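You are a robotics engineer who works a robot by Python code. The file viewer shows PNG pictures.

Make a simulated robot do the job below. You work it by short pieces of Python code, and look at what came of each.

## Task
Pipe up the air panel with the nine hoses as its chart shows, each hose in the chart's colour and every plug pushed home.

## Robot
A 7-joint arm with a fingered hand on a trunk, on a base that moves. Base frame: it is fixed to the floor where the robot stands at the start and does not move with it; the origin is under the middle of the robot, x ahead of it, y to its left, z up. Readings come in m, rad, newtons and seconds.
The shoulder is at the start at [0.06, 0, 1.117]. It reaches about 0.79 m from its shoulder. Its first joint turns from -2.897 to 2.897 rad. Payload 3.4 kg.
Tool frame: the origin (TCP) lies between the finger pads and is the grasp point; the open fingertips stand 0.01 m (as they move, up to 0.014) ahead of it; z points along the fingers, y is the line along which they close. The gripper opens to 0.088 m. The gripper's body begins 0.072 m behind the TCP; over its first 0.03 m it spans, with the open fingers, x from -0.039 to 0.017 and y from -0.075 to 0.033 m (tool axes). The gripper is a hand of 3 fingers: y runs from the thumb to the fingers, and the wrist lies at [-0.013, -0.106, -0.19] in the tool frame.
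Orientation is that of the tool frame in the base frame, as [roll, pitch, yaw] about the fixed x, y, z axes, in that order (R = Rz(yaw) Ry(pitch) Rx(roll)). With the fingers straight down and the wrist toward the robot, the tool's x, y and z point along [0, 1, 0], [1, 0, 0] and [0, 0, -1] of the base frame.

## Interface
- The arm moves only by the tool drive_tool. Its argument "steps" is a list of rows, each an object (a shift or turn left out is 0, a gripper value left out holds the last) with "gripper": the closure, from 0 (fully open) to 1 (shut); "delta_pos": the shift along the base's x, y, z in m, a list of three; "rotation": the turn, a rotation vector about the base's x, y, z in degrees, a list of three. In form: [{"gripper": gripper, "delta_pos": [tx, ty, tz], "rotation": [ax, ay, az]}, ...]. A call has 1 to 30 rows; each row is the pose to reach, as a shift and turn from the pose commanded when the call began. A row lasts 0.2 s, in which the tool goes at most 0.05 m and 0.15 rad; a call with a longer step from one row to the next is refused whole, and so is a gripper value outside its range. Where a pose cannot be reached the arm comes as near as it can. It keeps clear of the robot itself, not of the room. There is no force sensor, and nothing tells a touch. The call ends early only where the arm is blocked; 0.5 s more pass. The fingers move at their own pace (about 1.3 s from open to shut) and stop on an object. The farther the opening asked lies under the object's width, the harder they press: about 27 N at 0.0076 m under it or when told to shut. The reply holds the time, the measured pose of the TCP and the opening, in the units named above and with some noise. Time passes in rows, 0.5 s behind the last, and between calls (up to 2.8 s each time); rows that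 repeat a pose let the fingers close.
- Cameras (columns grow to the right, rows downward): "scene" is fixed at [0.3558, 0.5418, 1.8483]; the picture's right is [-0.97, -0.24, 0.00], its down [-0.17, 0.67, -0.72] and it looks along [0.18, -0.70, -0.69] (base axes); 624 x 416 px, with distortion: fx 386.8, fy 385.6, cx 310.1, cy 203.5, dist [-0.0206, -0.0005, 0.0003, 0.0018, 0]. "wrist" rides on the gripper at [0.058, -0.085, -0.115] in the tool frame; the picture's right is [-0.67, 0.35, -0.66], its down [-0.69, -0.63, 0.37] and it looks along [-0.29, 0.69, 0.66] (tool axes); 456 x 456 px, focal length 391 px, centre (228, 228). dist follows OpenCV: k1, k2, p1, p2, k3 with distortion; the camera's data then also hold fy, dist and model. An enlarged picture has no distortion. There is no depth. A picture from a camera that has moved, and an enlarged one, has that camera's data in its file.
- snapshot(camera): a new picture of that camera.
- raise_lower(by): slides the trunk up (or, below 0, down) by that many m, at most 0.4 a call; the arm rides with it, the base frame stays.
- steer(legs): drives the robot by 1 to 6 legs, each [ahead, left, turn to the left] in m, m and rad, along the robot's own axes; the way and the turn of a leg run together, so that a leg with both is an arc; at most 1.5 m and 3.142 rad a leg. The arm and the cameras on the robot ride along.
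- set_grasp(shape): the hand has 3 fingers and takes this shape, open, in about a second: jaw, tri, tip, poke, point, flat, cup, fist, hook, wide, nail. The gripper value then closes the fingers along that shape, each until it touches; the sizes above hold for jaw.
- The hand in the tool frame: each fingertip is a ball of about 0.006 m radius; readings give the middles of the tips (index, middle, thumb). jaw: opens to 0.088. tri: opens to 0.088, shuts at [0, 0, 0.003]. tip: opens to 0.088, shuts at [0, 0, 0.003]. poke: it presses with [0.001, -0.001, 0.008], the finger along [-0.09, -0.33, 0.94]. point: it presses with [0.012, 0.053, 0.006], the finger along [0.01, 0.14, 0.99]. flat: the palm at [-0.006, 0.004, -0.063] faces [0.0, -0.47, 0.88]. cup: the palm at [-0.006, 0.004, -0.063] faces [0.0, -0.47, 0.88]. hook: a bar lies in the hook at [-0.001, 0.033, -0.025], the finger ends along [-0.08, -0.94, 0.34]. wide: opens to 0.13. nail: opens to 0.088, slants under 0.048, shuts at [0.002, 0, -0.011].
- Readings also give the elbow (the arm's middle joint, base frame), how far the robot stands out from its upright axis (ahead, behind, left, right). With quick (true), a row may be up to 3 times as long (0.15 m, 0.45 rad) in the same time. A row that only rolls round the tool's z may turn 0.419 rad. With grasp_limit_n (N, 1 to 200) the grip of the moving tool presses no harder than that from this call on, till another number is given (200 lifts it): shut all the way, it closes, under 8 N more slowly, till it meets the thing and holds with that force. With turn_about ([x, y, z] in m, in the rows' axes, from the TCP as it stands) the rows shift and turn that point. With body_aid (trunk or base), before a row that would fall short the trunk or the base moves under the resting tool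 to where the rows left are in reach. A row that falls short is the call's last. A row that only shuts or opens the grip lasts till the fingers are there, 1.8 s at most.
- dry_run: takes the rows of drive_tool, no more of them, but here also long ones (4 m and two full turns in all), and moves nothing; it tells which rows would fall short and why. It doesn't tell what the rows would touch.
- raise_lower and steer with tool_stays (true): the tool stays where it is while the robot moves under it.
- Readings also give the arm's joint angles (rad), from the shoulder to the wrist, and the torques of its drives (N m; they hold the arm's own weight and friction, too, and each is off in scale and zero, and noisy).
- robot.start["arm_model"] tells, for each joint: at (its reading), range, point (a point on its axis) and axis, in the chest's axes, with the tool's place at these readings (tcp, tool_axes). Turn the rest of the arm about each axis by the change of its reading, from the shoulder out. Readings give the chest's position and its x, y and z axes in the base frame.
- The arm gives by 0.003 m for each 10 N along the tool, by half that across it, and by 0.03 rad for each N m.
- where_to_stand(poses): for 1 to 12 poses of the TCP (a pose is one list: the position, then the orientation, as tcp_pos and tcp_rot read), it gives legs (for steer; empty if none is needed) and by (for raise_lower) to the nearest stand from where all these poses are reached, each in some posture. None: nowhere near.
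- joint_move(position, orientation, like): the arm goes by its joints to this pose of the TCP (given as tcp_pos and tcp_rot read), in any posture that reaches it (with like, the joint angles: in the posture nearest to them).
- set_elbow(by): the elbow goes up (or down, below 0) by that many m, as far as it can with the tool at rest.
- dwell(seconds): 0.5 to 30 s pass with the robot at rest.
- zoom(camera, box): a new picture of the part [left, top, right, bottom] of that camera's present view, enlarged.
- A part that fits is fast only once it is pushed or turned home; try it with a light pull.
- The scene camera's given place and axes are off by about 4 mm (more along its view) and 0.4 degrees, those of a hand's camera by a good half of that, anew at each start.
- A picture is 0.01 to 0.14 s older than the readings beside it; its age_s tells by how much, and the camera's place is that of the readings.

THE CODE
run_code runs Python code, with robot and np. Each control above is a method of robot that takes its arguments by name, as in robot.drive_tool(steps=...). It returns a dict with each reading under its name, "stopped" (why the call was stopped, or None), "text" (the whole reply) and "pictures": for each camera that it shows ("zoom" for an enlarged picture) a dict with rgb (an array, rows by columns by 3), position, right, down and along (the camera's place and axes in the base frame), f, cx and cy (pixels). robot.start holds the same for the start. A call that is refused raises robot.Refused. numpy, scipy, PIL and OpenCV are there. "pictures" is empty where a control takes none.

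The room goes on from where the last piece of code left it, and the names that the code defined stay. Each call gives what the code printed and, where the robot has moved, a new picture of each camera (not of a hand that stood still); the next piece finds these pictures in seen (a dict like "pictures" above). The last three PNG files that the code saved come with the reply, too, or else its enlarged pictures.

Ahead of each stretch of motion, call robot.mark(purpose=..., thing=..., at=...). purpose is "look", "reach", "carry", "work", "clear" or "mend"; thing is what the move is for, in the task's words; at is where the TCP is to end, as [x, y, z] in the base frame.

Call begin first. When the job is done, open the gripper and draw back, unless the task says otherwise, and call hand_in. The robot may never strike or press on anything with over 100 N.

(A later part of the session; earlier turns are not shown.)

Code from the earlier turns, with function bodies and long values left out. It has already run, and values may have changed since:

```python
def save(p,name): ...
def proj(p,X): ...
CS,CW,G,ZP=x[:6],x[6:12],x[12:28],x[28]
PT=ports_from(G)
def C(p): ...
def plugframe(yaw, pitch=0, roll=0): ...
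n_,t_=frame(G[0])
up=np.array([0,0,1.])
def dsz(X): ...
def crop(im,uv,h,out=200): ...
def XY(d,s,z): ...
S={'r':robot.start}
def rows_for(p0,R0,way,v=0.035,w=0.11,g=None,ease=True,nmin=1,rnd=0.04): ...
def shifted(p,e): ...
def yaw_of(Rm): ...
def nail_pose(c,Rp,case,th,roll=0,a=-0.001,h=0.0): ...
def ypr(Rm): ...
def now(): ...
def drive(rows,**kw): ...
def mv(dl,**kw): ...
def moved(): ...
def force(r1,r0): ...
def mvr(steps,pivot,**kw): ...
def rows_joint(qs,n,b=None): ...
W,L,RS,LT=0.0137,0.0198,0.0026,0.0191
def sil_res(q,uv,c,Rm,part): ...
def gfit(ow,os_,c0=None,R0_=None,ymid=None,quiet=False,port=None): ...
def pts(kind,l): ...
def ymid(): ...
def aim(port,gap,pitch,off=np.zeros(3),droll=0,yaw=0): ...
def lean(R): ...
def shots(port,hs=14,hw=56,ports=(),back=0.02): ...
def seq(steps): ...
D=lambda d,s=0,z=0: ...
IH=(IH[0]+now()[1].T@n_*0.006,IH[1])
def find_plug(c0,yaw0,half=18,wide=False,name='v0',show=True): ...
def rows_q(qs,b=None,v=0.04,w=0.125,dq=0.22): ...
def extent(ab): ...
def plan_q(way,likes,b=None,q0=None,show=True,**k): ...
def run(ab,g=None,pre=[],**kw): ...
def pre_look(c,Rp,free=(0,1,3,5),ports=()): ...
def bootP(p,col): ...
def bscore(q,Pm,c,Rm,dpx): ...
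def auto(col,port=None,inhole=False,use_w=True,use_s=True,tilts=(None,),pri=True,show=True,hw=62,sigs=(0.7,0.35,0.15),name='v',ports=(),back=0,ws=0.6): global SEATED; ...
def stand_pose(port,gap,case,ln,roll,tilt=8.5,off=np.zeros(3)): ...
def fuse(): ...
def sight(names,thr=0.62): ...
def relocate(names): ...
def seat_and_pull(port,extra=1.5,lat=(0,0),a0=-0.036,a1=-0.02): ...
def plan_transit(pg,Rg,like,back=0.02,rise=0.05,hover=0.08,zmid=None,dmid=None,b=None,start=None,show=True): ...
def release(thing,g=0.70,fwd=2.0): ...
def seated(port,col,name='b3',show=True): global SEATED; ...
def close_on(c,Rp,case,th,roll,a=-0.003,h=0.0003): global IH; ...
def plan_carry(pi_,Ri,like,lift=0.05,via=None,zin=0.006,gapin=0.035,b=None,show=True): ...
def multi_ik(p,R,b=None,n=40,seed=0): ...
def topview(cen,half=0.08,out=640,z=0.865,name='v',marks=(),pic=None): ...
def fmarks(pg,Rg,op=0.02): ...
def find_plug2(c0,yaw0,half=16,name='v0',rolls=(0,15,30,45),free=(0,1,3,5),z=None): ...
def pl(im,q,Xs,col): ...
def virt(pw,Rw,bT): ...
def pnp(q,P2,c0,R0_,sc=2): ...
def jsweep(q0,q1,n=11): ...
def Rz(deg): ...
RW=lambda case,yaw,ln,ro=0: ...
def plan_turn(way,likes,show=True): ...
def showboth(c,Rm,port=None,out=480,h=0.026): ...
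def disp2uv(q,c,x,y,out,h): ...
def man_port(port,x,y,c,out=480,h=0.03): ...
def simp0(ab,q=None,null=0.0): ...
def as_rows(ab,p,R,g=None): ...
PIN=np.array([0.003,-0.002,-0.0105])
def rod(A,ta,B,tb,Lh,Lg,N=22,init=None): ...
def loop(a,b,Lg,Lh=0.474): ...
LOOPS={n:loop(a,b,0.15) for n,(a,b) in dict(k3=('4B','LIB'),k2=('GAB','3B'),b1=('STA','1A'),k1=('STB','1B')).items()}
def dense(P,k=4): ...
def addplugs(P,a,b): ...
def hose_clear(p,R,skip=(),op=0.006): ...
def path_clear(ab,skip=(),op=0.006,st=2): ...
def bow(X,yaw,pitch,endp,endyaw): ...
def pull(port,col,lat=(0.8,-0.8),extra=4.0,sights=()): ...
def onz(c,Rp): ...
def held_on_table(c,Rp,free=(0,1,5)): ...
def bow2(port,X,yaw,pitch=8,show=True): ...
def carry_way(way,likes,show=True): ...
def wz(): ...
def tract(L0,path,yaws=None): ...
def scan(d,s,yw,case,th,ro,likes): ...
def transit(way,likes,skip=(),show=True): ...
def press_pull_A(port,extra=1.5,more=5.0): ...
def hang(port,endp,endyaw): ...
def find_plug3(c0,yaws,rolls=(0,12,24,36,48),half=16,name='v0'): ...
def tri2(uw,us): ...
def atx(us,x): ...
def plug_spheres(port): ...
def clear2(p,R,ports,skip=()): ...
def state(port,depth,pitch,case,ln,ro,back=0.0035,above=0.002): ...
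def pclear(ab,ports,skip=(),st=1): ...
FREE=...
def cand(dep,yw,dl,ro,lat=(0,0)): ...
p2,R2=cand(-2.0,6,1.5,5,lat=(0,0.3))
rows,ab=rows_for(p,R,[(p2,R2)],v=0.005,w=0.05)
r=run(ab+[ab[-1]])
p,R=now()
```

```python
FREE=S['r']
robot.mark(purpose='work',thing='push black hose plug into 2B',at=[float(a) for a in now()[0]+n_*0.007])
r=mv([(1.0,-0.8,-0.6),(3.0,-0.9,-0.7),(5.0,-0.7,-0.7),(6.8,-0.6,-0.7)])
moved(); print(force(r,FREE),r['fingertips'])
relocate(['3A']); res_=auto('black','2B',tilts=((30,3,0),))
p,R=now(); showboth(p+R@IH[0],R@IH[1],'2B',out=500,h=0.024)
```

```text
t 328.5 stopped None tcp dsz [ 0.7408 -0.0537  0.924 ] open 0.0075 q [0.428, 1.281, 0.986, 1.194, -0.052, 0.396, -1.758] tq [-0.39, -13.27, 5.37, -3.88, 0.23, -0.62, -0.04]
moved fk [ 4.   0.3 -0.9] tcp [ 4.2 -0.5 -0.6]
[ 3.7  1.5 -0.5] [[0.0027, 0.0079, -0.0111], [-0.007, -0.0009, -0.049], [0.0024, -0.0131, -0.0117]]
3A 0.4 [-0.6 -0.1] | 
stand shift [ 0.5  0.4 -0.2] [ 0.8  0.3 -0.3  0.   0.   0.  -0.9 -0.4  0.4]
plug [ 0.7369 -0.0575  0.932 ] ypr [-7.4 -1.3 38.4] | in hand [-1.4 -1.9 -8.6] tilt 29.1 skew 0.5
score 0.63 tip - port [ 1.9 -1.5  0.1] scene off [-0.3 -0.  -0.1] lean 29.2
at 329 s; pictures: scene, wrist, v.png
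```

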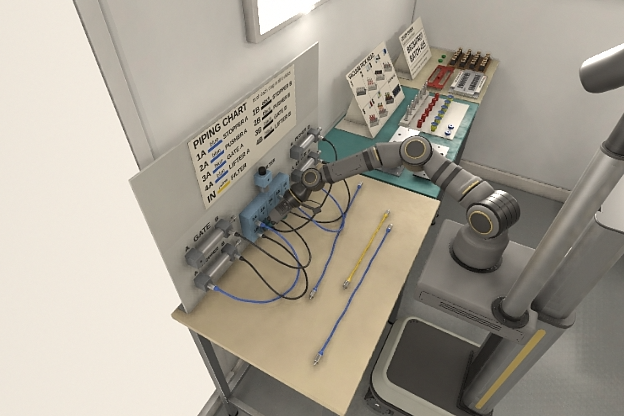

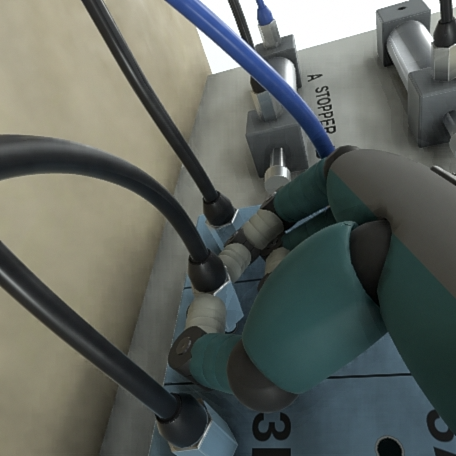

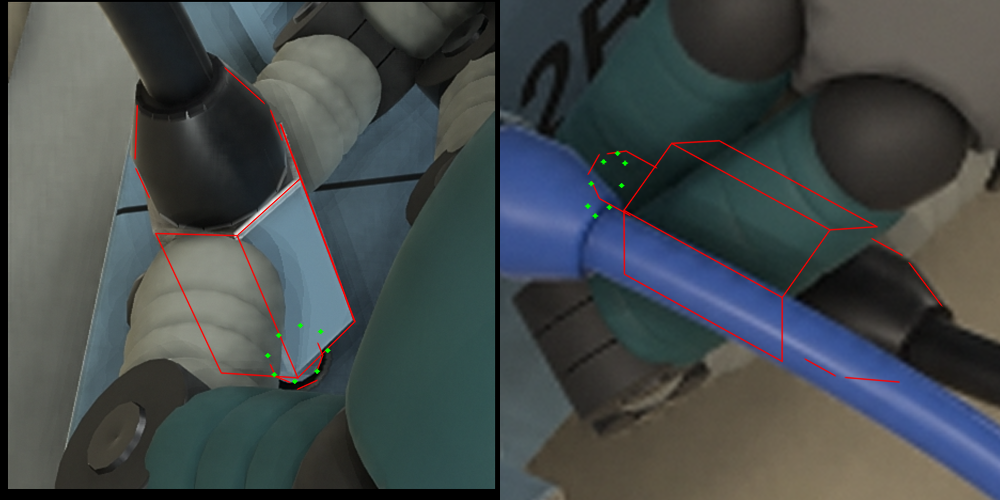

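```python
r=mvr([(0.8,-1.0,0,up*1.0),(2.5,-1.8,0,up*2.0),(4.5,-2.0,0,up*2.5),(6.5,-2.0,0,up*2.5)],PIN)
moved(); print(force(r,FREE),r['fingertips'])
relocate(['3A']); res_=auto('black','2B',inhole=True,tilts=((29,1,0),))
p,R=now(); showboth(p+R@IH[0],R@IH[1],'2B',out=500,h=0.024); print(clear2(p,R,('1A','1B','3B'),('k4',)))
```

```text
t 329.8 stopped None tcp dsz [ 0.745  -0.0537  0.9262] open 0.0075 q [0.408, 1.316, 0.998, 1.11, -0.061, 0.48, -1.789] tq [1.21, -14.51, 5.09, -6.31, 0.08, -1.9, -0.27]
moved fk [ 5.  -1.2  0. ] tcp [4.2 0.1 2.2]
[ 9.9  0.6 -0.6] [[0.0027, 0.0079, -0.0111], [-0.007, -0.0009, -0.049], [0.0035, -0.0131, -0.012]]
3A 0.59 [-1.   0.2] | 
stand shift [-0.1  0.9  0.4] [ 0.2  1.3  0.5  0.   0.   0.  -0.2 -1.5 -0.6]
plug [ 0.7408 -0.0581  0.9331] ypr [-2.9 -3.  39.1] | in hand [-0.1 -1.9 -9. ] tilt 31.1 skew 2.1
score 0.64 tip - port [ 5.6 -0.4  0.4] scene off [-0.8  0.3 -0.7] lean 28.7
{'1A': (np.float64(0.9), 'idx2'), '1B': (np.float64(7.4), 'idx1'), '3B': (np.float64(-0.0), 'th1'), 'hose': (np.float64(2.8), 'idx2:b1'), 'face': np.float64(3.0)}
at 330 s; pictures: scene, wrist, v.png
```

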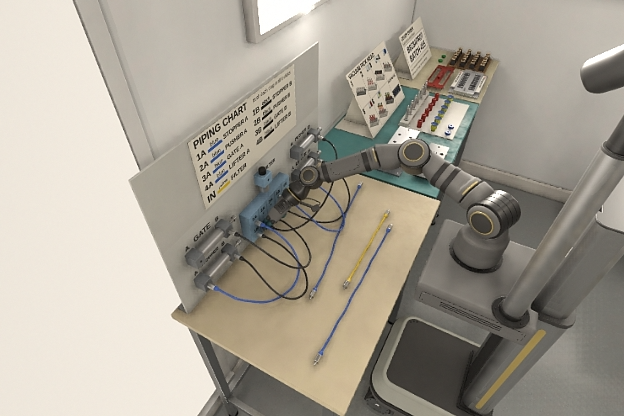

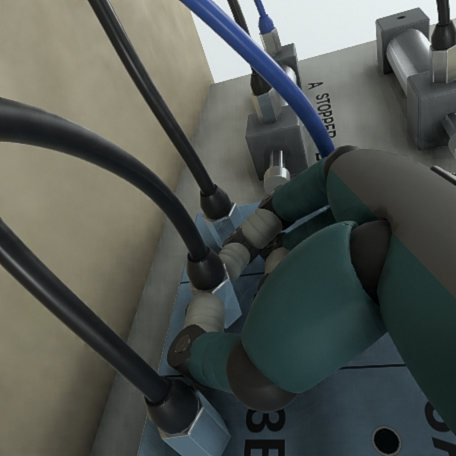

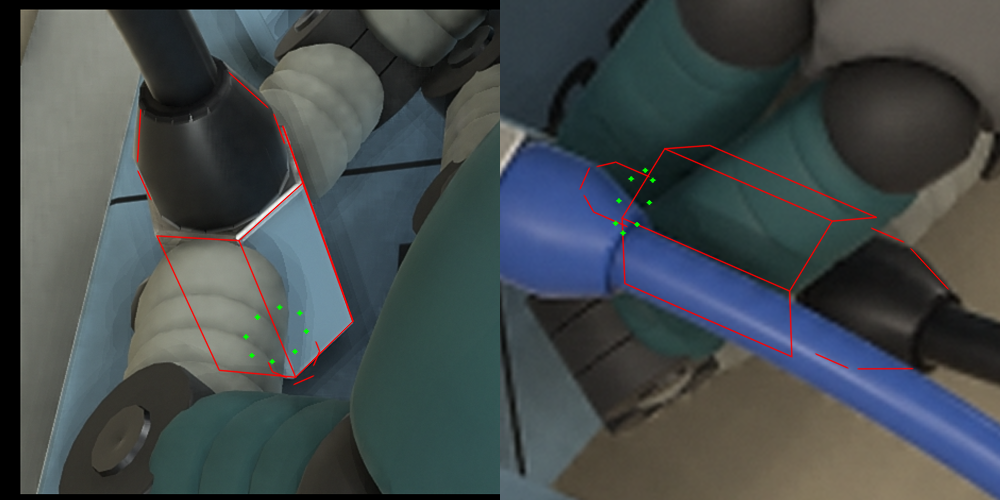

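```python
r=mvr([(1.5,0,-0.5,t_*-1.0),(3.8,0,-0.9,t_*-2.2),(6.0,0,-1.0,t_*-2.8),(8.0,0,-1.0,t_*-3.0),(8.0,0,-1.0,t_*-3.0)],PIN)
moved(); print(force(r,FREE),r['fingertips'])
relocate(['3A']); res_=auto('black','2B',inhole=True,tilts=((32,2,0),))
p,R=now(); showboth(p+R@IH[0],R@IH[1],'2B',out=500,h=0.024); print(clear2(p,R,('1A','1B','3B'),('k4',)))
```

```text
t 330.8 stopped None tcp dsz [ 0.7514 -0.0546  0.9244] open 0.0078 q [0.412, 1.346, 1.025, 1.1, -0.073, 0.454, -1.847] tq [2.44, -16.32, 6.66, -8.14, 0.07, -3.53, -0.43]
moved fk [ 6.7  1.7 -0.8] tcp [ 6.4 -0.9 -1.8]
[17.2  1.4  1. ] [[0.0027, 0.0079, -0.0111], [-0.007, -0.0009, -0.049], [0.0039, -0.0124, -0.0122]]
3A 0.68 [ 0.3 -2. ] | 
stand shift [ 0.4 -0.1  0.6] [ 0.5 -0.2  0.9  0.   0.   0.  -0.6  0.3 -1. ]
plug [ 0.7444 -0.058   0.9304] ypr [-4.8 -0.4 42.4] | in hand [ 1.5 -2.4 -9.7] tilt 30.8 skew -0.2
score 0.55 tip - port [ 9.6 -1.3 -1. ] scene off [-0.1 -0.3  0.2] lean 31.4
{'1A': (np.float64(1.3), 'idx2'), '1B': (np.float64(5.3), 'idx1'), '3B': (np.float64(-1.4), 'th1'), 'hose': (np.float64(3.9), 'idx2:b1'), 'face': np.float64(-0.9)}
at 331 s; pictures: scene, wrist, v.png
```

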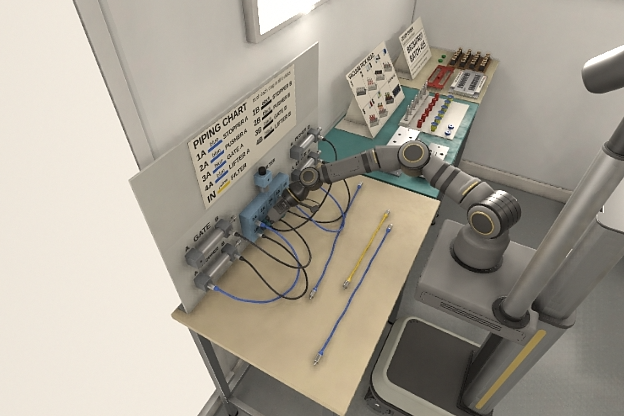

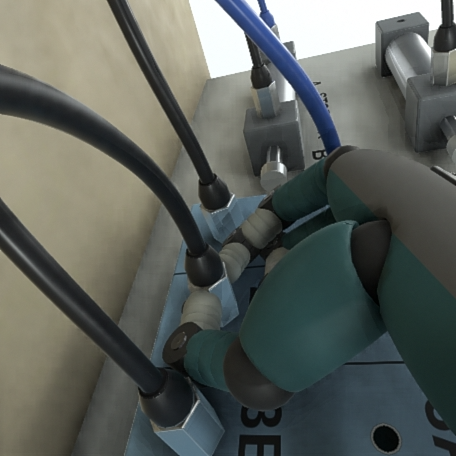

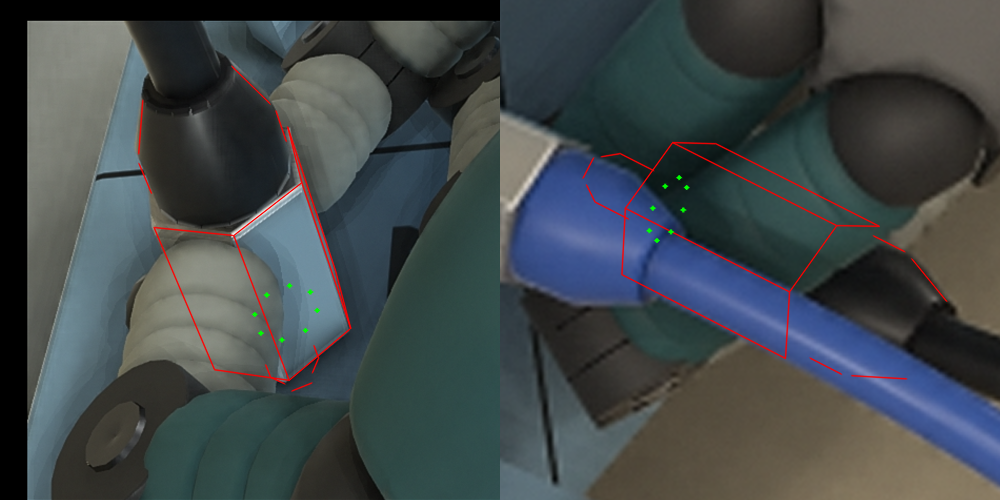

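```python
robot.mark(purpose='work',thing='light pull on black hose plug in 2B',at=[float(a) for a in now()[0]-n_*0.005])
res_=pull('2B','black',lat=(-0.3,0.3),sights=('3A',))
p,R=now(); showboth(p+R@IH[0],R@IH[1],'2B',out=500,h=0.024); moved()
```

```text
t 331.8 stopped None tcp dsz [ 0.7467 -0.0559  0.9227] open 0.006 q [0.443, 1.33, 1.03, 1.162, -0.072, 0.415, -1.85] tq [0.11, -12.41, 3.88, -1.41, 0.18, 0.43, 0.13]
pull [-3.6 -1.3 -1.3]
3A 0.77 [ 1.  -0.9] | 
stand shift [-0.5 -1.1  0.7] [ 0.6  0.4 -1.  -1.3  1.   0.1 -0.4 -0.3  1.1 -0.3  1.2]
plug [ 0.7442 -0.0586  0.931 ] ypr [-1.4  1.5 37.9] | in hand [-1.2 -1.2 -8.4] tilt 30.3 skew 3.9
score 0.6 tip - port [ 9.4 -0.6  0.1] scene off [-0.3  0.  -0.2] lean 32.0
moved fk [-5.1 -2.2  0.2] tcp [-4.7 -1.3 -1.7]
at 332 s; pictures: scene, wrist, v1.png, v.png
```

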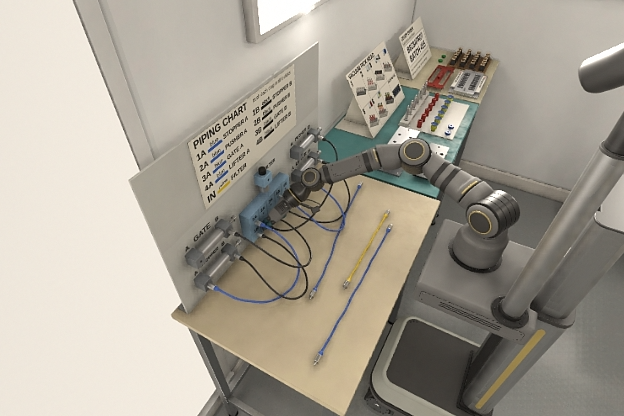

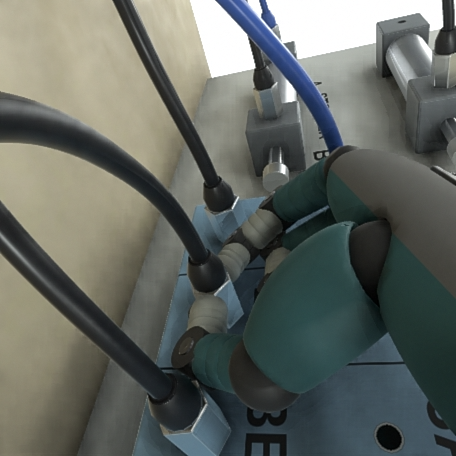

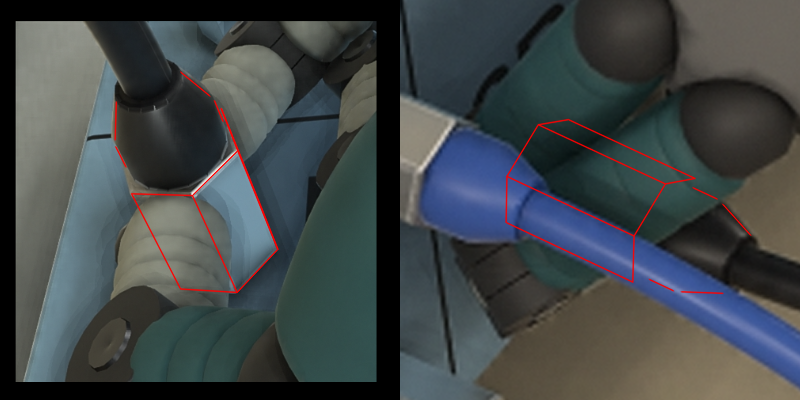

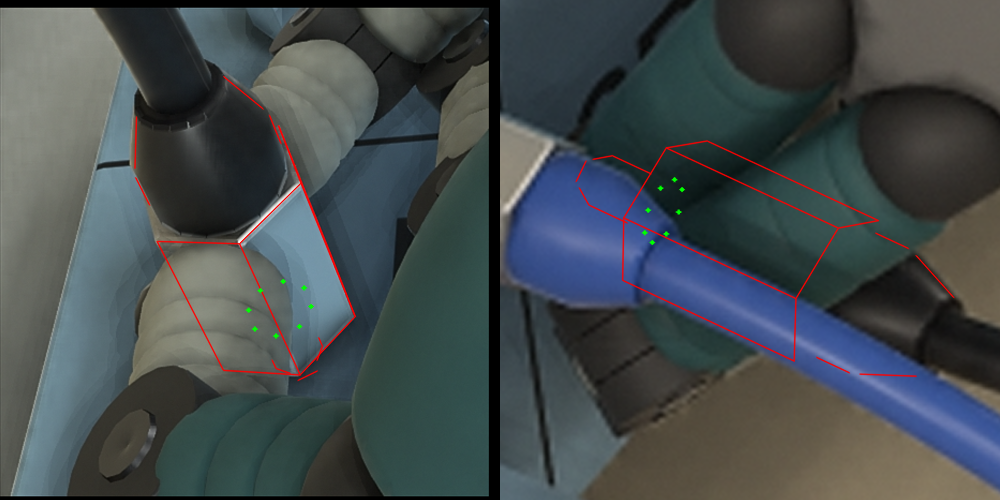

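```python
r=mv([(-1.8,0.3,0),(-3.5,0.5,0)]); print('pull',force(r,FREE)); moved()
relocate(['3A']); res_=auto('black','2B',inhole=True,pri=False,back=-0.0015,name='v1')
```

```text
t 332.4 stopped None tcp dsz [ 0.7459 -0.056   0.9241] open 0.0051 q [0.45, 1.323, 1.03, 1.176, -0.072, 0.408, -1.847] tq [-0.63, -11.76, 4.36, 0.37, 0.28, 1.3, 0.23]
pull [-8.8 -1.4 -0.1]
moved fk [-1.4 -1.   1. ] tcp [-0.8 -0.1  1.4]
3A 0.79 [-0.5 -0.2] | 
stand shift [-0.4  0.4  0.1] [ 0.  -0.  -0.4  0.7  0.2 -0.  -0.   0.   0.4 -0.7 -0.2]
plug [ 0.744  -0.0587  0.9312] ypr [-0.6  1.4 37.3] | in hand [-2.  -0.7 -7.6] tilt 30.5 skew 4.8
score 0.59 tip - port [ 9.2 -0.3  0.2] scene off [-0.2  0.  -0.1] lean 31.9
at 332 s; pictures: scene, wrist, v1.png
```

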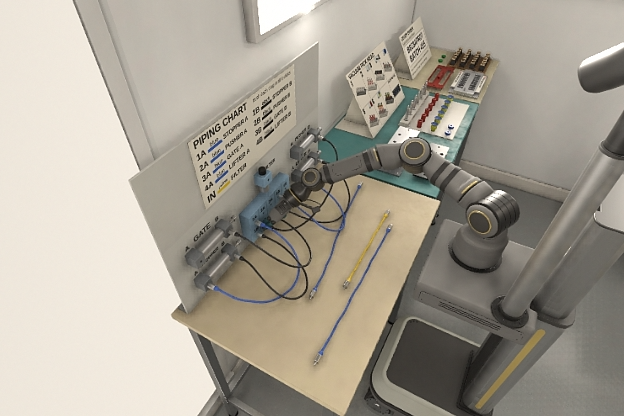

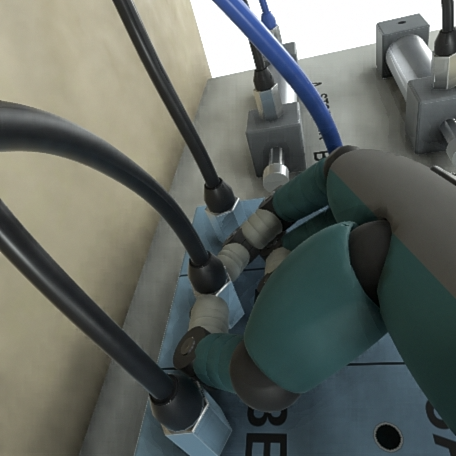

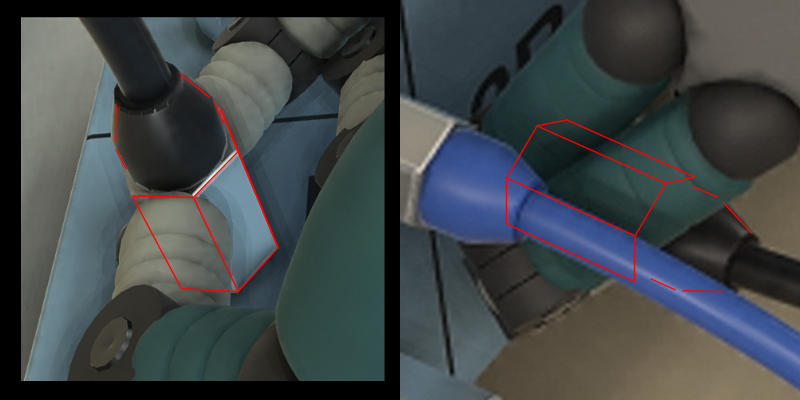

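```python
topview(XY(0.55,-0.1,0.865),half=0.42,out=1000,name='v')
```

```text
at 332 s; pictures: v.png
```

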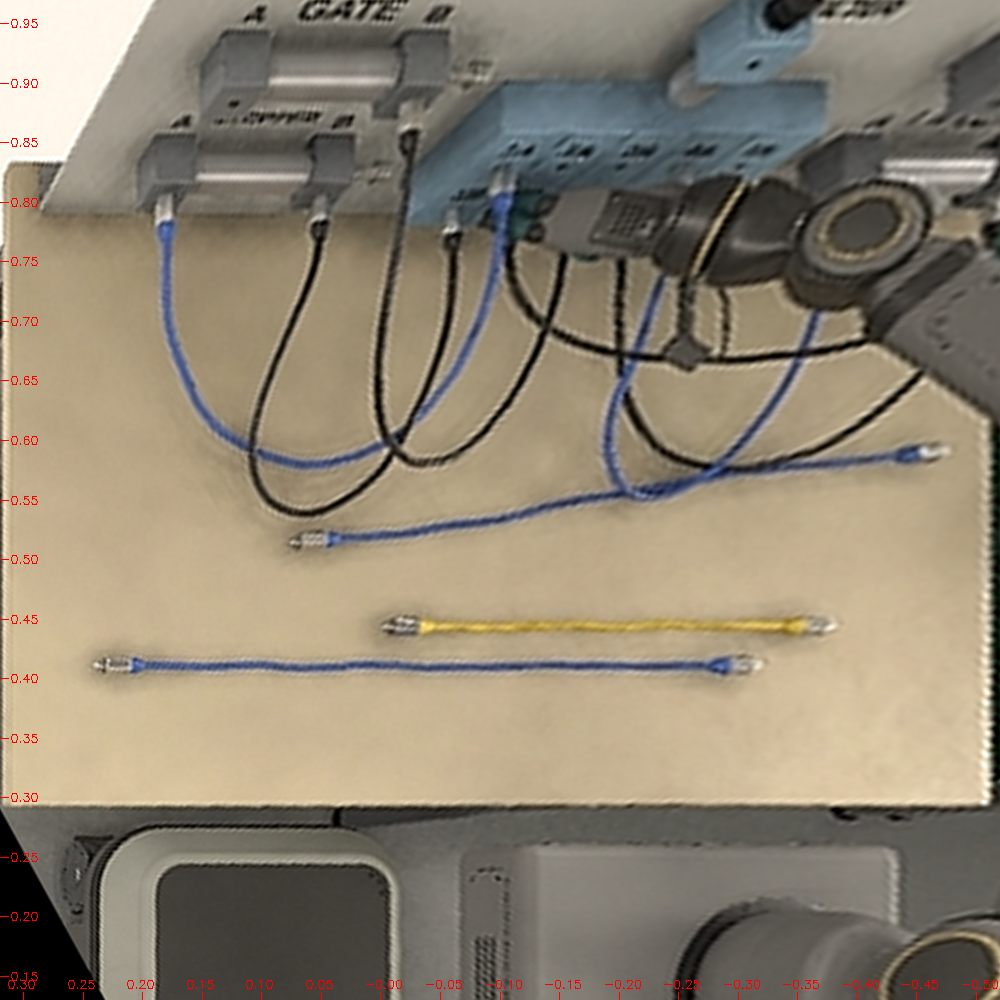

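```python
c,Rp=find_plug3(XY(0.409,0.224,ZP),(84,90,96),rolls=(0,15,30,45))
LOOPS['k4']=dense(np.vstack([dsz(PT['2B']),loop('2B','PUB',0.15),dsz(PT['PUB'])]))
print(np.round(LOOPS['k4'][::8],3))
for th in (20,28):
    scan(0.409,0.224,90,'B',th,0,([0.6,1.1,1.1,2.0,-0.7,1.3,-2.8],[-0.5,1.3,0.55,0.75,-0.1,1.35,-2.45]))
```

```text
[(np.float64(0.49), [90.0, -1.0, -3.0]), (np.float64(0.49), [90.0, -0.0, 57.0]), (np.float64(0.49), [90.0, -0.0, 57.0]), (np.float64(0.49), [90.0, -0.0, -4.0]), (np.float64(0.49), [90.0, -0.0, -4.0]), (np.float64(0.49), [90.0, -0.0, 57.0])]
[0.4089 0.2244 0.8688] [90.  -0.  -3.3]
[[ 0.754 -0.059  0.931]
 [ 0.7   -0.063  0.928]
 [ 0.666 -0.088  0.928]
 [ 0.644 -0.125  0.932]
 [ 0.631 -0.165  0.938]
 [ 0.626 -0.207  0.948]
 [ 0.624 -0.248  0.96 ]
 [ 0.627 -0.289  0.975]
 [ 0.634 -0.327  0.992]
 [ 0.646 -0.364  1.011]
 [ 0.667 -0.396  1.03 ]
 [ 0.701 -0.418  1.046]
 [ 0.754 -0.422  1.051]]
(0.409, 0.224, 90, 'B', 20) [([-0.49, 1.56, 1.16, 0.69, -0.5, 1.39, -2.29], np.float64(0.0001), np.float64(1.11)), ([-0.6, 1.41, 0.67, 0.69, 0.01, 1.36, -2.45], np.float64(0.0), np.float64(1.13))]
(0.409, 0.224, 90, 'B', 28) [([-0.35, 1.54, 1.18, 0.89, -0.47, 1.24, -2.37], np.float64(0.0), np.float64(1.11)), ([-0.48, 1.36, 0.74, 0.89, 0.04, 1.2, -2.57], np.float64(0.0), np.float64(1.15))]
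at 332 s; pictures: v0.png
```

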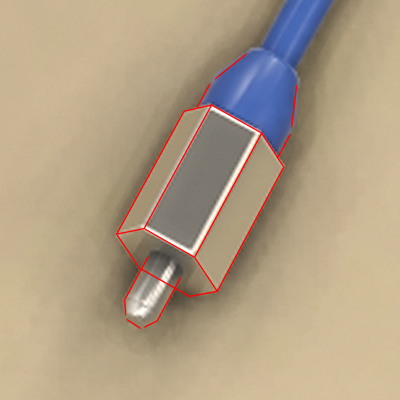

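```python
p,R=now(); th=24
pg,Rg=nail_pose(c,plugframe(yaw_of(Rp)),'B',th,0,a=-0.003,h=0.010)
p0=p+n_*0.003
ret=[(p0-R[:,2]*0.004,R),(p0-R[:,2]*0.012-n_*0.002,R),(p0-R[:,2]*0.026-n_*0.008-t_*0.002,R)]
pclear([(p0,R)]+ret,('1A','1B','3B','4A'),('k4',))
pr=p0-R[:,2]*0.07-n_*0.025-t_*0.004
lk=np.array([-0.4,1.45,0.95,0.8,-0.25,1.3,-2.4])
Rm_=RW('B',45,26,0)
way=[(ret[-1][0],R),(pr,R),(XY(0.56,0.03,1.07),Rm_),(pg+up*0.07,Rg),(pg,Rg)]
ab=transit(way,[None,None,None,lk,None],skip=())
ab=ret+[a for a in ab if (a[0]-p0)@-R[:,2]>0.034 or np.linalg.norm(a[0]-p0)>0.06]
print(len(ab)); pclear(ab[:10],('1A','1B','3B','4A'),())
print(robot.dry_run(steps=as_rows(ab,p,R,0.72))['text'][:300])
```

```text
[ 0.747 -0.059  0.931] 3B -2.8 th1 | hose 5.2 idx2:b1
[ 0.745 -0.059  0.935] 3B -1.7 th1 | hose 4.7 idx2:b1
[ 0.739 -0.061  0.941] 3B 0.8 th0 | hose 3.5 idx2:b1
[ 0.725 -0.065  0.953] 1A 5.2 idx1 | hose 3.8 idx1:b1
18 rows; postures [[0.53, 1.23, 1.05, 1.33, -0.06, 0.37, -1.82], [0.69, 1.07, 1.12, 1.58, -0.02, 0.31, -1.78], [0.43, 0.92, 1.24, 1.38, -0.13, 1.11, -1.95], [-0.42, 1.3, 1.01, 0.86, -0.22, 1.36, -2.31], [-0.45, 1.44, 0.97, 0.81, -0.25, 1.29, -2.39]]
 front [0.737 0.682 0.658 0.638 0.631 0.632 0.615 0.579 0.56 ] 
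 low [0.93  0.981 1.01  1.039 1.066 1.04  1.001 0.959 0.89 ]
[[0.735, -0.06, 0.939], [0.664, -0.037, 1.002], [0.606, 0.011, 1.041], [0.55, 0.063, 1.057], [0.49, 0.161, 1.001], [0.411, 0.226, 0.928]]
sim end [-0.42  1.49  1.09  0.82 -0.38  1.31 -2.35] err 0.0 elbow [ 0.365 -0.103  1.123] min|J6| 0.34 margin [2.19 0.57 1.31 0.78 2.48 0.65 0.66]
[(-0.003, 'th knuckle', 'k2'), (0.029, 'idx tip', 'b1'), (0.054, 'th tip', 'b1'), (0.07, 'idx tip', 'k2'), (0.095, 'idx tip', 'k2'), (0.053, 'th knuckle', 'k2'), (0.081, 'th knuckle', 'k2'), (0.077, 'cam', 'k2'), (0.075, 'cam', 'k2')]
20
[ 0.745 -0.059  0.935] 3B -1.7 th1 | hose 4.7 idx2:b1
[ 0.739 -0.061  0.941] 3B 0.8 th0 | hose 3.5 idx2:b1
[ 0.725 -0.065  0.953] 1A 5.2 idx1 | hose 3.8 idx1:b1
[ 0.707 -0.069  0.974] 1A 23.7 idx1 | hose 16.5 idx1:b1
[ 0.678 -0.061  0.997] 1A 48.8 idx0 | hose 30.9 idx0:b1
[ 0.662 -0.04   1.01 ] 1A 65.4 idx0 | hose 39.8 idx0:b1
[ 0.644 -0.021  1.023] 1A 81.0 th0 | hose 54.6 th0:b1
Traceback (most recent call last):
  File "code246", line 13, in <module>
    print(len(ab)); pclear(ab[:10],('1A','1B','3B','4A'),())
                    ~~~~~~^^^^^^^^^^^^^^^^^^^^^^^^^^^^^^^^^^
  File "code223", line 3, in pclear
    o=clear2(p_,R_,ports,skip); k=min((k for k in o if k not in('face','hose')),key=lambda k:o[k][0]); print(np.round(dsz(p_+R_@IH[0]),3),k,float(o[k][0]),o[k][1],'| hose',float(o['hose'][0]),o['hose'][1])
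  File "code222", line 23, in clear2
    o['hose']=(round(b[0]*1000,1),b[1]); m=X[:,2]<1.022; o['face']=round(((0.754-X[m,0]-HR[m]).min())*1000,1); return o
                                                                          ~~~~~~~~~~~~~~~~~~~~~~~~^^
ValueError: zero-size array to reduction operation minimum which has no identity
at 332 s; pictures: none, as the robot has not moved
```

```python
r=release('black hose plug in 2B',g=0.83,fwd=4.0); print(force(r,FREE),r['fingertips'])
p,R=now(); p0=p
ret=[(p0-R[:,2]*0.005,R),(p0-R[:,2]*0.013-n_*0.002,R),(p0-R[:,2]*0.026-n_*0.008-t_*0.002,R)]
pr=p0-R[:,2]*0.07-n_*0.025-t_*0.004
way=[(ret[-1][0],R),(pr,R),(XY(0.56,0.03,1.07),Rm_),(pg+up*0.07,Rg),(pg,Rg)]
ab=transit(way,[None,None,None,lk,None],show=False)
ab=ret+[a for a in ab if (a[0]-p0)@-R[:,2]>0.034 or np.linalg.norm(a[0]-p0)>0.06]
rows=as_rows(ab,p,R,0.71)
for i in range(4): rows[i]['gripper']=0.83
d=robot.dry_run(steps=rows)['text']; print(len(rows),d[:200])
if d.startswith('every'):
    robot.mark(purpose='reach',thing='blue hose, left plug',at=[float(a) for a in pg])
    r=drive(rows); print(np.round(dsz(now()[0]-pg)*1000,1)); fuse()
    c2,R2=pre_look(c,Rp,free=(0,1,5))
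    seated('2B','black')
```

```text
t 333.3 stopped None tcp dsz [ 0.7457 -0.0546  0.923 ] open 0.0141 q [0.44, 1.328, 1.026, 1.161, -0.073, 0.415, -1.847] tq [0.62, -12.53, 3.24, -2.79, 0.0, -0.21, 0.06]
[ 0.8 -1.1 -3.1] [[0.0031, 0.0133, -0.0086], [-0.007, -0.0009, -0.049], [0.0001, -0.0145, -0.0122]]
20 every row is in reach
fingertips at the last pose, as now bent (base frame): [[0.437, 0.116, 0.879], [0.449, 0.104, 0.919], [0.465, 0.11, 0.882]]
t 338.6 stopped None tcp dsz [0.4049 0.2266 0.8704] open 0.0251 q [-0.422, 1.475, 1.068, 0.831, -0.36, 1.295, -2.346] tq [-0.18, -14.06, 4.21, -2.52, 0.43, 0.19, 0.02]
[-1.5  1.   1.3]
plug [0.4096 0.2229 0.8688] [ 1.326  0.001 -0.058] 0.32 tips mm [[-0.9, 22.5, 11.2], [-0.8, -16.3, 10.9]]
2B depth 8.4 yaw,pitch [ 1.6 -1.1] score 0.44
at 339 s; pictures: scene, wrist, v.png, b3.png
```

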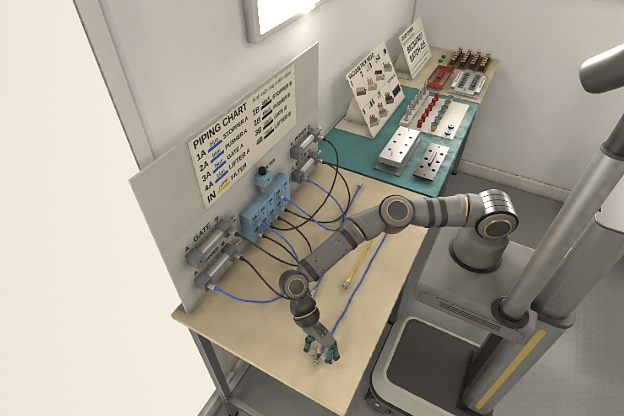

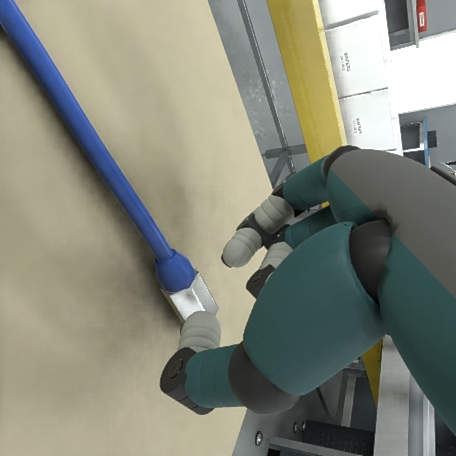

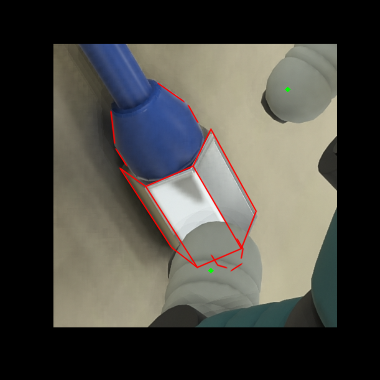

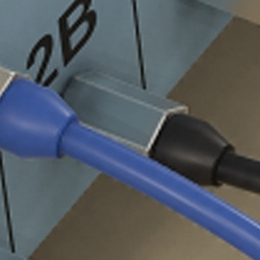

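```python
robot.mark(purpose='reach',thing='blue hose, left plug',at=[float(a) for a in nail_pose(c2,plugframe(yaw_of(R2)),'B',th,0,a=-0.004)[0]])
r=close_on(c2,R2,'B',th,0,a=-0.004,h=0.0)
cc,RR=held_on_table(c2,R2)
```

```text
t 340.9 stopped None tcp dsz [0.4107 0.2257 0.8606] open 0.0105 q [-0.447, 1.508, 1.061, 0.766, -0.365, 1.328, -2.384] tq [-0.07, -13.73, 3.77, -2.06, 0.37, 0.09, -0.01]
[[0.0024, 0.0103, -0.01], [-0.0067, -0.0023, -0.0456], [0.0022, -0.0138, -0.0122]] err [0.  1.3 1.2] [1.9 1.1 0.8]
plug [0.4124 0.2231 0.8688] ypr [89.9  0.  -3.3] | in hand [-0.7 -2.6 -8.4] tilt 23.9 skew -0.8
0.31 [[-3.7, 12.9, 0.2], [-4.1, -11.2, 2.3]] [0.869 0.871]
at 341 s; pictures: scene, wrist, v.png
```

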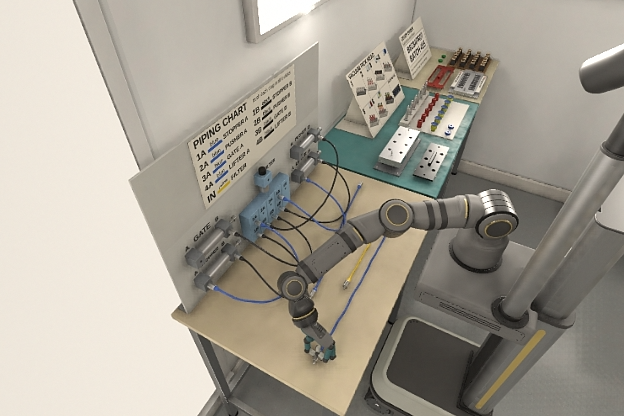

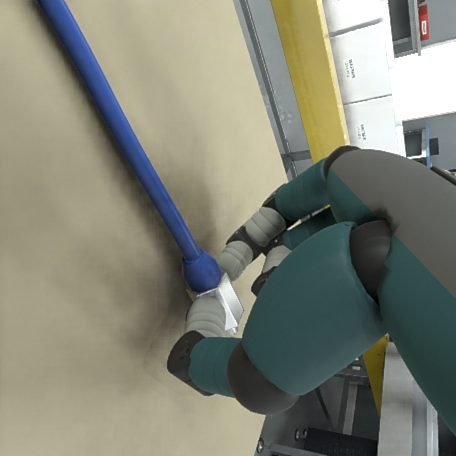

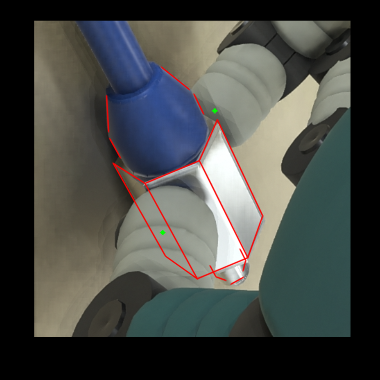

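```python
def clear3(p,R,ports,skip=()):
    try: o=clear2(p,R,ports,skip)
    except ValueError: return 'high'
    return {k:(float(v[0]),v[1]) if k!='face' else float(v) for k,v in o.items()}
for ln in (24,28):
  for ro in (0,5,10,15):
    print(ln,ro,clear3(*state('2A',0.009,0,'B',ln,ro),('1A','4A','2B','3B')))
pi_,Ri=stand_pose('2A',0.007,'B',24,8,tilt=10)
p,R=now()
def at_(X,R_): return (XY(*X)-R_@IH[0],R_)
way=[(p+up*0.05,R),at_((0.48,0.10,1.01),RW('B',58,22,0)),at_((0.61,-0.03,1.025),RW('B',16,22,5)),(pi_-n_*0.04+up*0.010-t_*0.002,Ri),(pi_,Ri)]
ab=carry_way(way,[None,None,None,[0.3,1.05,0.7,1.0,0,0.9,-1.7],None])
path_clear(ab,op=0.0)
print(robot.dry_run(steps=as_rows(ab,p,R,1.0))['text'][:100])
```

```text
24 0 {'1A': (1.2, 'idx1'), '4A': (44.3, 'th1'), '2B': (42.3, 'idx0'), '3B': (45.5, 'th0'), 'hose': (16.1, 'idx1:b1'), 'face': 0.8}
24 5 {'1A': (4.0, 'idx1'), '4A': (42.0, 'th1'), '2B': (42.0, 'th0'), '3B': (43.1, 'th0'), 'hose': (18.6, 'idx1:b1'), 'face': 0.8}
24 10 {'1A': (6.5, 'idx1'), '4A': (39.0, 'th1'), '2B': (41.0, 'th0'), '3B': (40.8, 'th0'), 'hose': (21.1, 'idx1:b1'), 'face': 0.8}
24 15 {'1A': (8.7, 'idx1'), '4A': (35.4, 'th1'), '2B': (40.1, 'th0'), '3B': (38.5, 'th0'), 'hose': (23.4, 'idx1:b1'), 'face': 0.8}
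28 0 {'1A': (1.0, 'idx1'), '4A': (44.3, 'th1'), '2B': (42.3, 'idx0'), '3B': (45.6, 'th0'), 'hose': (15.1, 'idx1:b1'), 'face': 2.2}
28 5 {'1A': (3.8, 'idx1'), '4A': (41.9, 'th1'), '2B': (42.0, 'th0'), '3B': (43.2, 'th0'), 'hose': (17.8, 'idx1:b1'), 'face': 2.2}
28 10 {'1A': (6.4, 'idx1'), '4A': (38.9, 'th1'), '2B': (41.0, 'th0'), '3B': (40.9, 'th0'), 'hose': (20.4, 'idx1:b1'), 'face': 2.2}
28 15 {'1A': (8.6, 'idx1'), '4A': (35.4, 'th1'), '2B': (40.1, 'th0'), '3B': (38.6, 'th0'), 'hose': (22.8, 'idx1:b1'), 'face': 2.2}
18 rows; postures [[-0.41, 1.41, 1.09, 0.83, -0.34, 1.37, -2.32], [0.21, 0.98, 1.17, 1.49, -0.17, 1.02, -1.98], [0.56, 0.9, 1.1, 1.52, -0.01, 0.77, -1.77], [0.45, 1.0, 0.9, 1.34, 0.11, 0.6, -1.78], [0.31, 1.14, 0.84, 1.04, 0.07, 0.72, -1.77]]
 front [0.562 0.574 0.589 0.585 0.602 0.62  0.632 0.669 0.723] 
 low [0.877 0.933 0.975 1.001 1.006 1.01  1.013 0.992 0.971]
20 [[0.412, 0.223, 0.871], [0.413, 0.223, 0.884], [0.431, 0.209, 0.941], [0.463, 0.167, 0.982], [0.479, 0.109, 1.008], [0.52, 0.07, 1.014], [0.563, 0.029, 1.019], [0.604, -0.019, 1.023], [0.659, -0.046, 1.004], [0.716, -0.058, 0.984]]
sim end [ 0.35  1.17  0.94  1.05 -0.07  0.71 -1.7 ] err 0.0 elbow [ 0.382 -0.297  1.199] min|J6| 0.6 margin [2.31 0.56 1.39 0.74 2.5  0.66 0.63]
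[(0.064, 'cam', 'b1'), (0.073, 'cam', 'k2'), (0.067, 'cam', 'k2'), (0.089, 'cam', 'k2'), (0.072, 'th knuckle', 'k2'), (0.048, 'th knuckle', 'k2'), (0.05, 'idx tip', 'k2'), (0.07, 'th tip', 'b1'), (0.034, 'idx tip', 'b1'), (0.017, 'idx tip', 'b1')]
every row is in reach
fingertips at the last pose, as now bent (base frame): [[0.69, -0.228, 0.981],
at 341 s; pictures: scene, wrist
```

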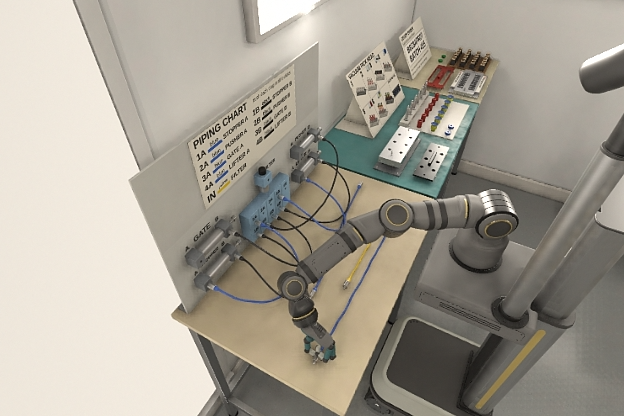

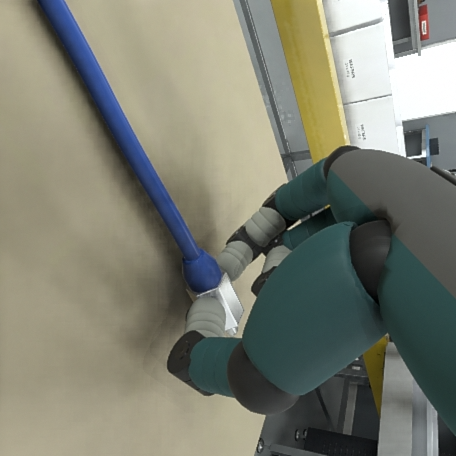

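```python
robot.mark(purpose='carry',thing='blue hose plug to 2A',at=[float(a) for a in pi_])
r=run(ab,g=1.0,grasp_limit_n=27); FREE=r; print(r['fingertips'])
relocate(['3A','2A','IN']); res_=auto('blue','2A',tilts=((10,0,0),(18,0,0),(2,0,0),(10,12,0),(24,0,0)))
p,R=now(); showboth(p+R@IH[0],R@IH[1],'2A',out=500,h=0.028)
```

```text
t 345.5 stopped None tcp dsz [ 0.7316 -0.0549  0.9704] open 0.0059 q [0.34, 1.182, 0.934, 1.028, -0.059, 0.719, -1.717] tq [0.24, -13.82, 4.38, -3.3, 0.34, -0.26, -0.01]
  err mm [ 1.4 -0.4 -0.9] [ 0.6 -0.7 -0.9] deg [-0.2 -0.4  0.3]
[[0.0031, 0.008, -0.0104], [-0.0067, -0.0009, -0.0499], [0.0032, -0.0136, -0.0107]]
2A 0.47 [-3.8 -4.2] | 
stand shift [-0.3 -0.2  0. ] [-0.5 -0.1  0.   0.   0.   0.   0.6  0.1 -0. ]
0.23 [ 7.3 12.8  8.6]; 0.23 [ 7.3 12.8  8.7]; 0.27 [-2.2 18.4  1.6]; 0.25 [ 0.5 23.1 11.9]; 0.23 [ 7.3 12.8  8.6]; plug [ 0.7292 -0.0578  0.9756] ypr [-2.2 18.4  1.6] | in hand [ 0.3 -2.3 -6.3] tilt 5.8 skew 0.0
score 0.27 tip - port [-6.4  0.1 -1.7] scene off [ 0.   0.1 -0. ] lean 24.4
at 346 s; pictures: scene, wrist, v.png
```

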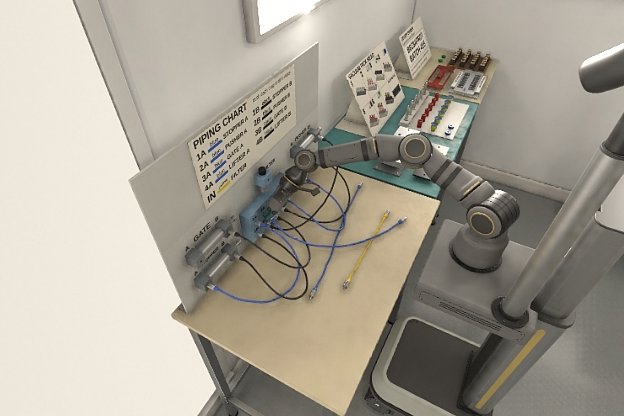

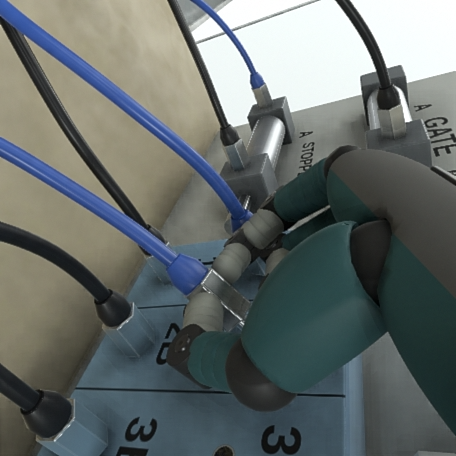

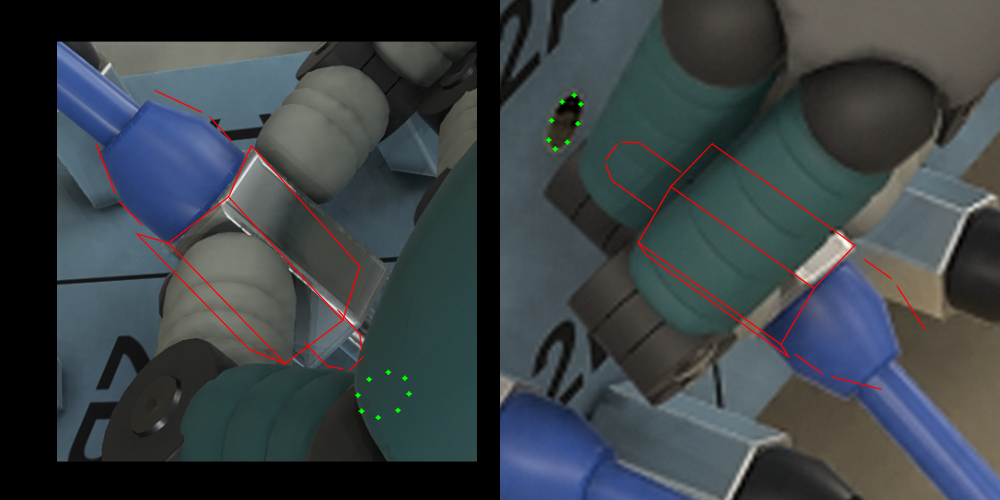

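```python
IH=(np.array([-0.0007,-0.0026,-0.0084]),IH[1])
res_=auto('blue','2A',tilts=((-5,0,0),(-12,0,0),(-5,0,20),(-12,0,20),(-5,0,-20),(-12,0,-20),(-8,8,10)),pri=False)
p,R=now(); showboth(p+R@IH[0],R@IH[1],'2A',out=600,h=0.026)
```

```text
0.29 [ 2.2 13.6  4.5]; 0.31 [-6.7 32.9 19.6]; 0.31 [-6.7 32.9 19.7]; 0.31 [-6.8 33.  19.8]; 0.3 [-0.7 18.1  2. ]; 0.31 [-11.   33.3 -42.2]; 0.31 [-6.9 33.1 19.7]; plug [ 0.7294 -0.0589  0.9787] ypr [-11.   33.3 -42.2] | in hand [-1.3 -3.1 -9.1] tilt -10.3 skew -5.0
score 0.31 tip - port [-8.6 -3.5  5.9] scene off [ 0.2 -0.   0.1] lean 24.4
at 346 s; pictures: v.png
```

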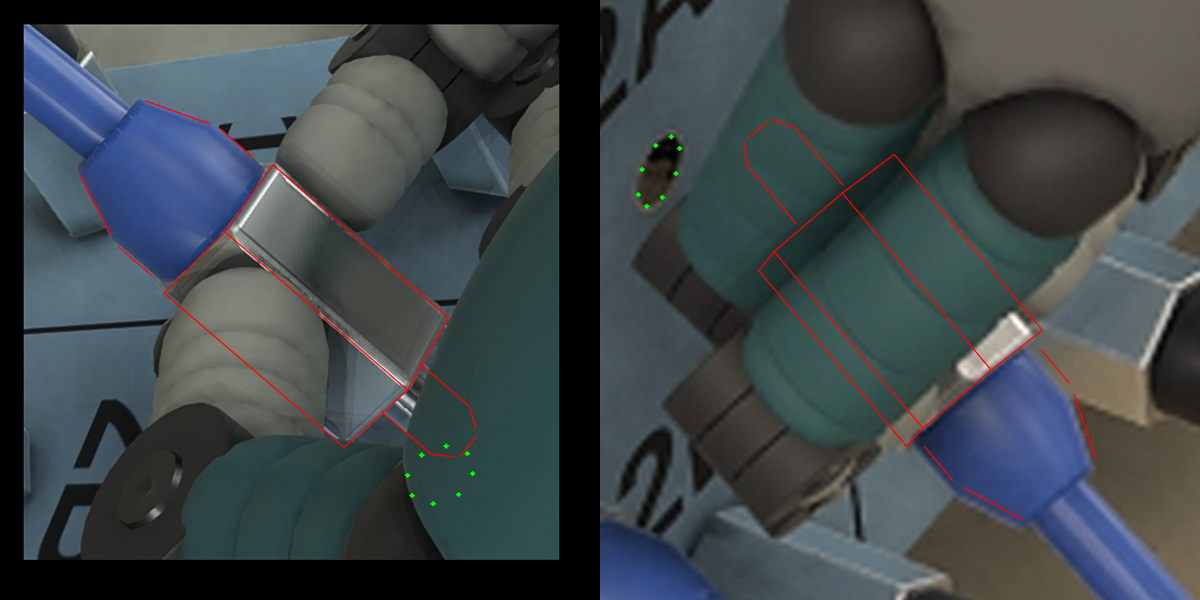

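```python
cA,RA=p+R@IH[0],R@IH[1]
res_=auto('blue','2A',tilts=((-9,-2,60),(-9,0,62),(-9,2,58)),pri=False,sigs=(0.35,0.15,0.08))
p,R=now(); cB,RB=p+R@IH[0],R@IH[1]
showboth(cB,RB,'2A',out=700,h=0.022)
qw=C(shifted(S['pw'],S['e'])); qs_=C(S['ps'])
ims=[]
for q_,cc_ in ((qw,cB),(qs_,cB)):
    pp=q_['f']/np.linalg.norm(cc_-q_['position'])
    ims.append(crop(np.asarray(q_['rgb']).astype(np.uint8),proj(q_,cc_),0.022*pp,700))
save(np.hstack(ims),'raw')
```

```text
0.34 [-11.1  33.3  18.5]; 0.34 [-9.5 35.3 20.9]; 0.34 [-11.1  33.3  18.5]; plug [ 0.7295 -0.059   0.9787] ypr [-11.1  33.3  18.5] | in hand [-1.3 -3.1 -9.1] tilt -10.3 skew -5.2
score 0.34 tip - port [-8.5 -3.5  5.9] scene off [ 0.1 -0.   0.1] lean 24.4
at 346 s; pictures: v.png, raw.png
```

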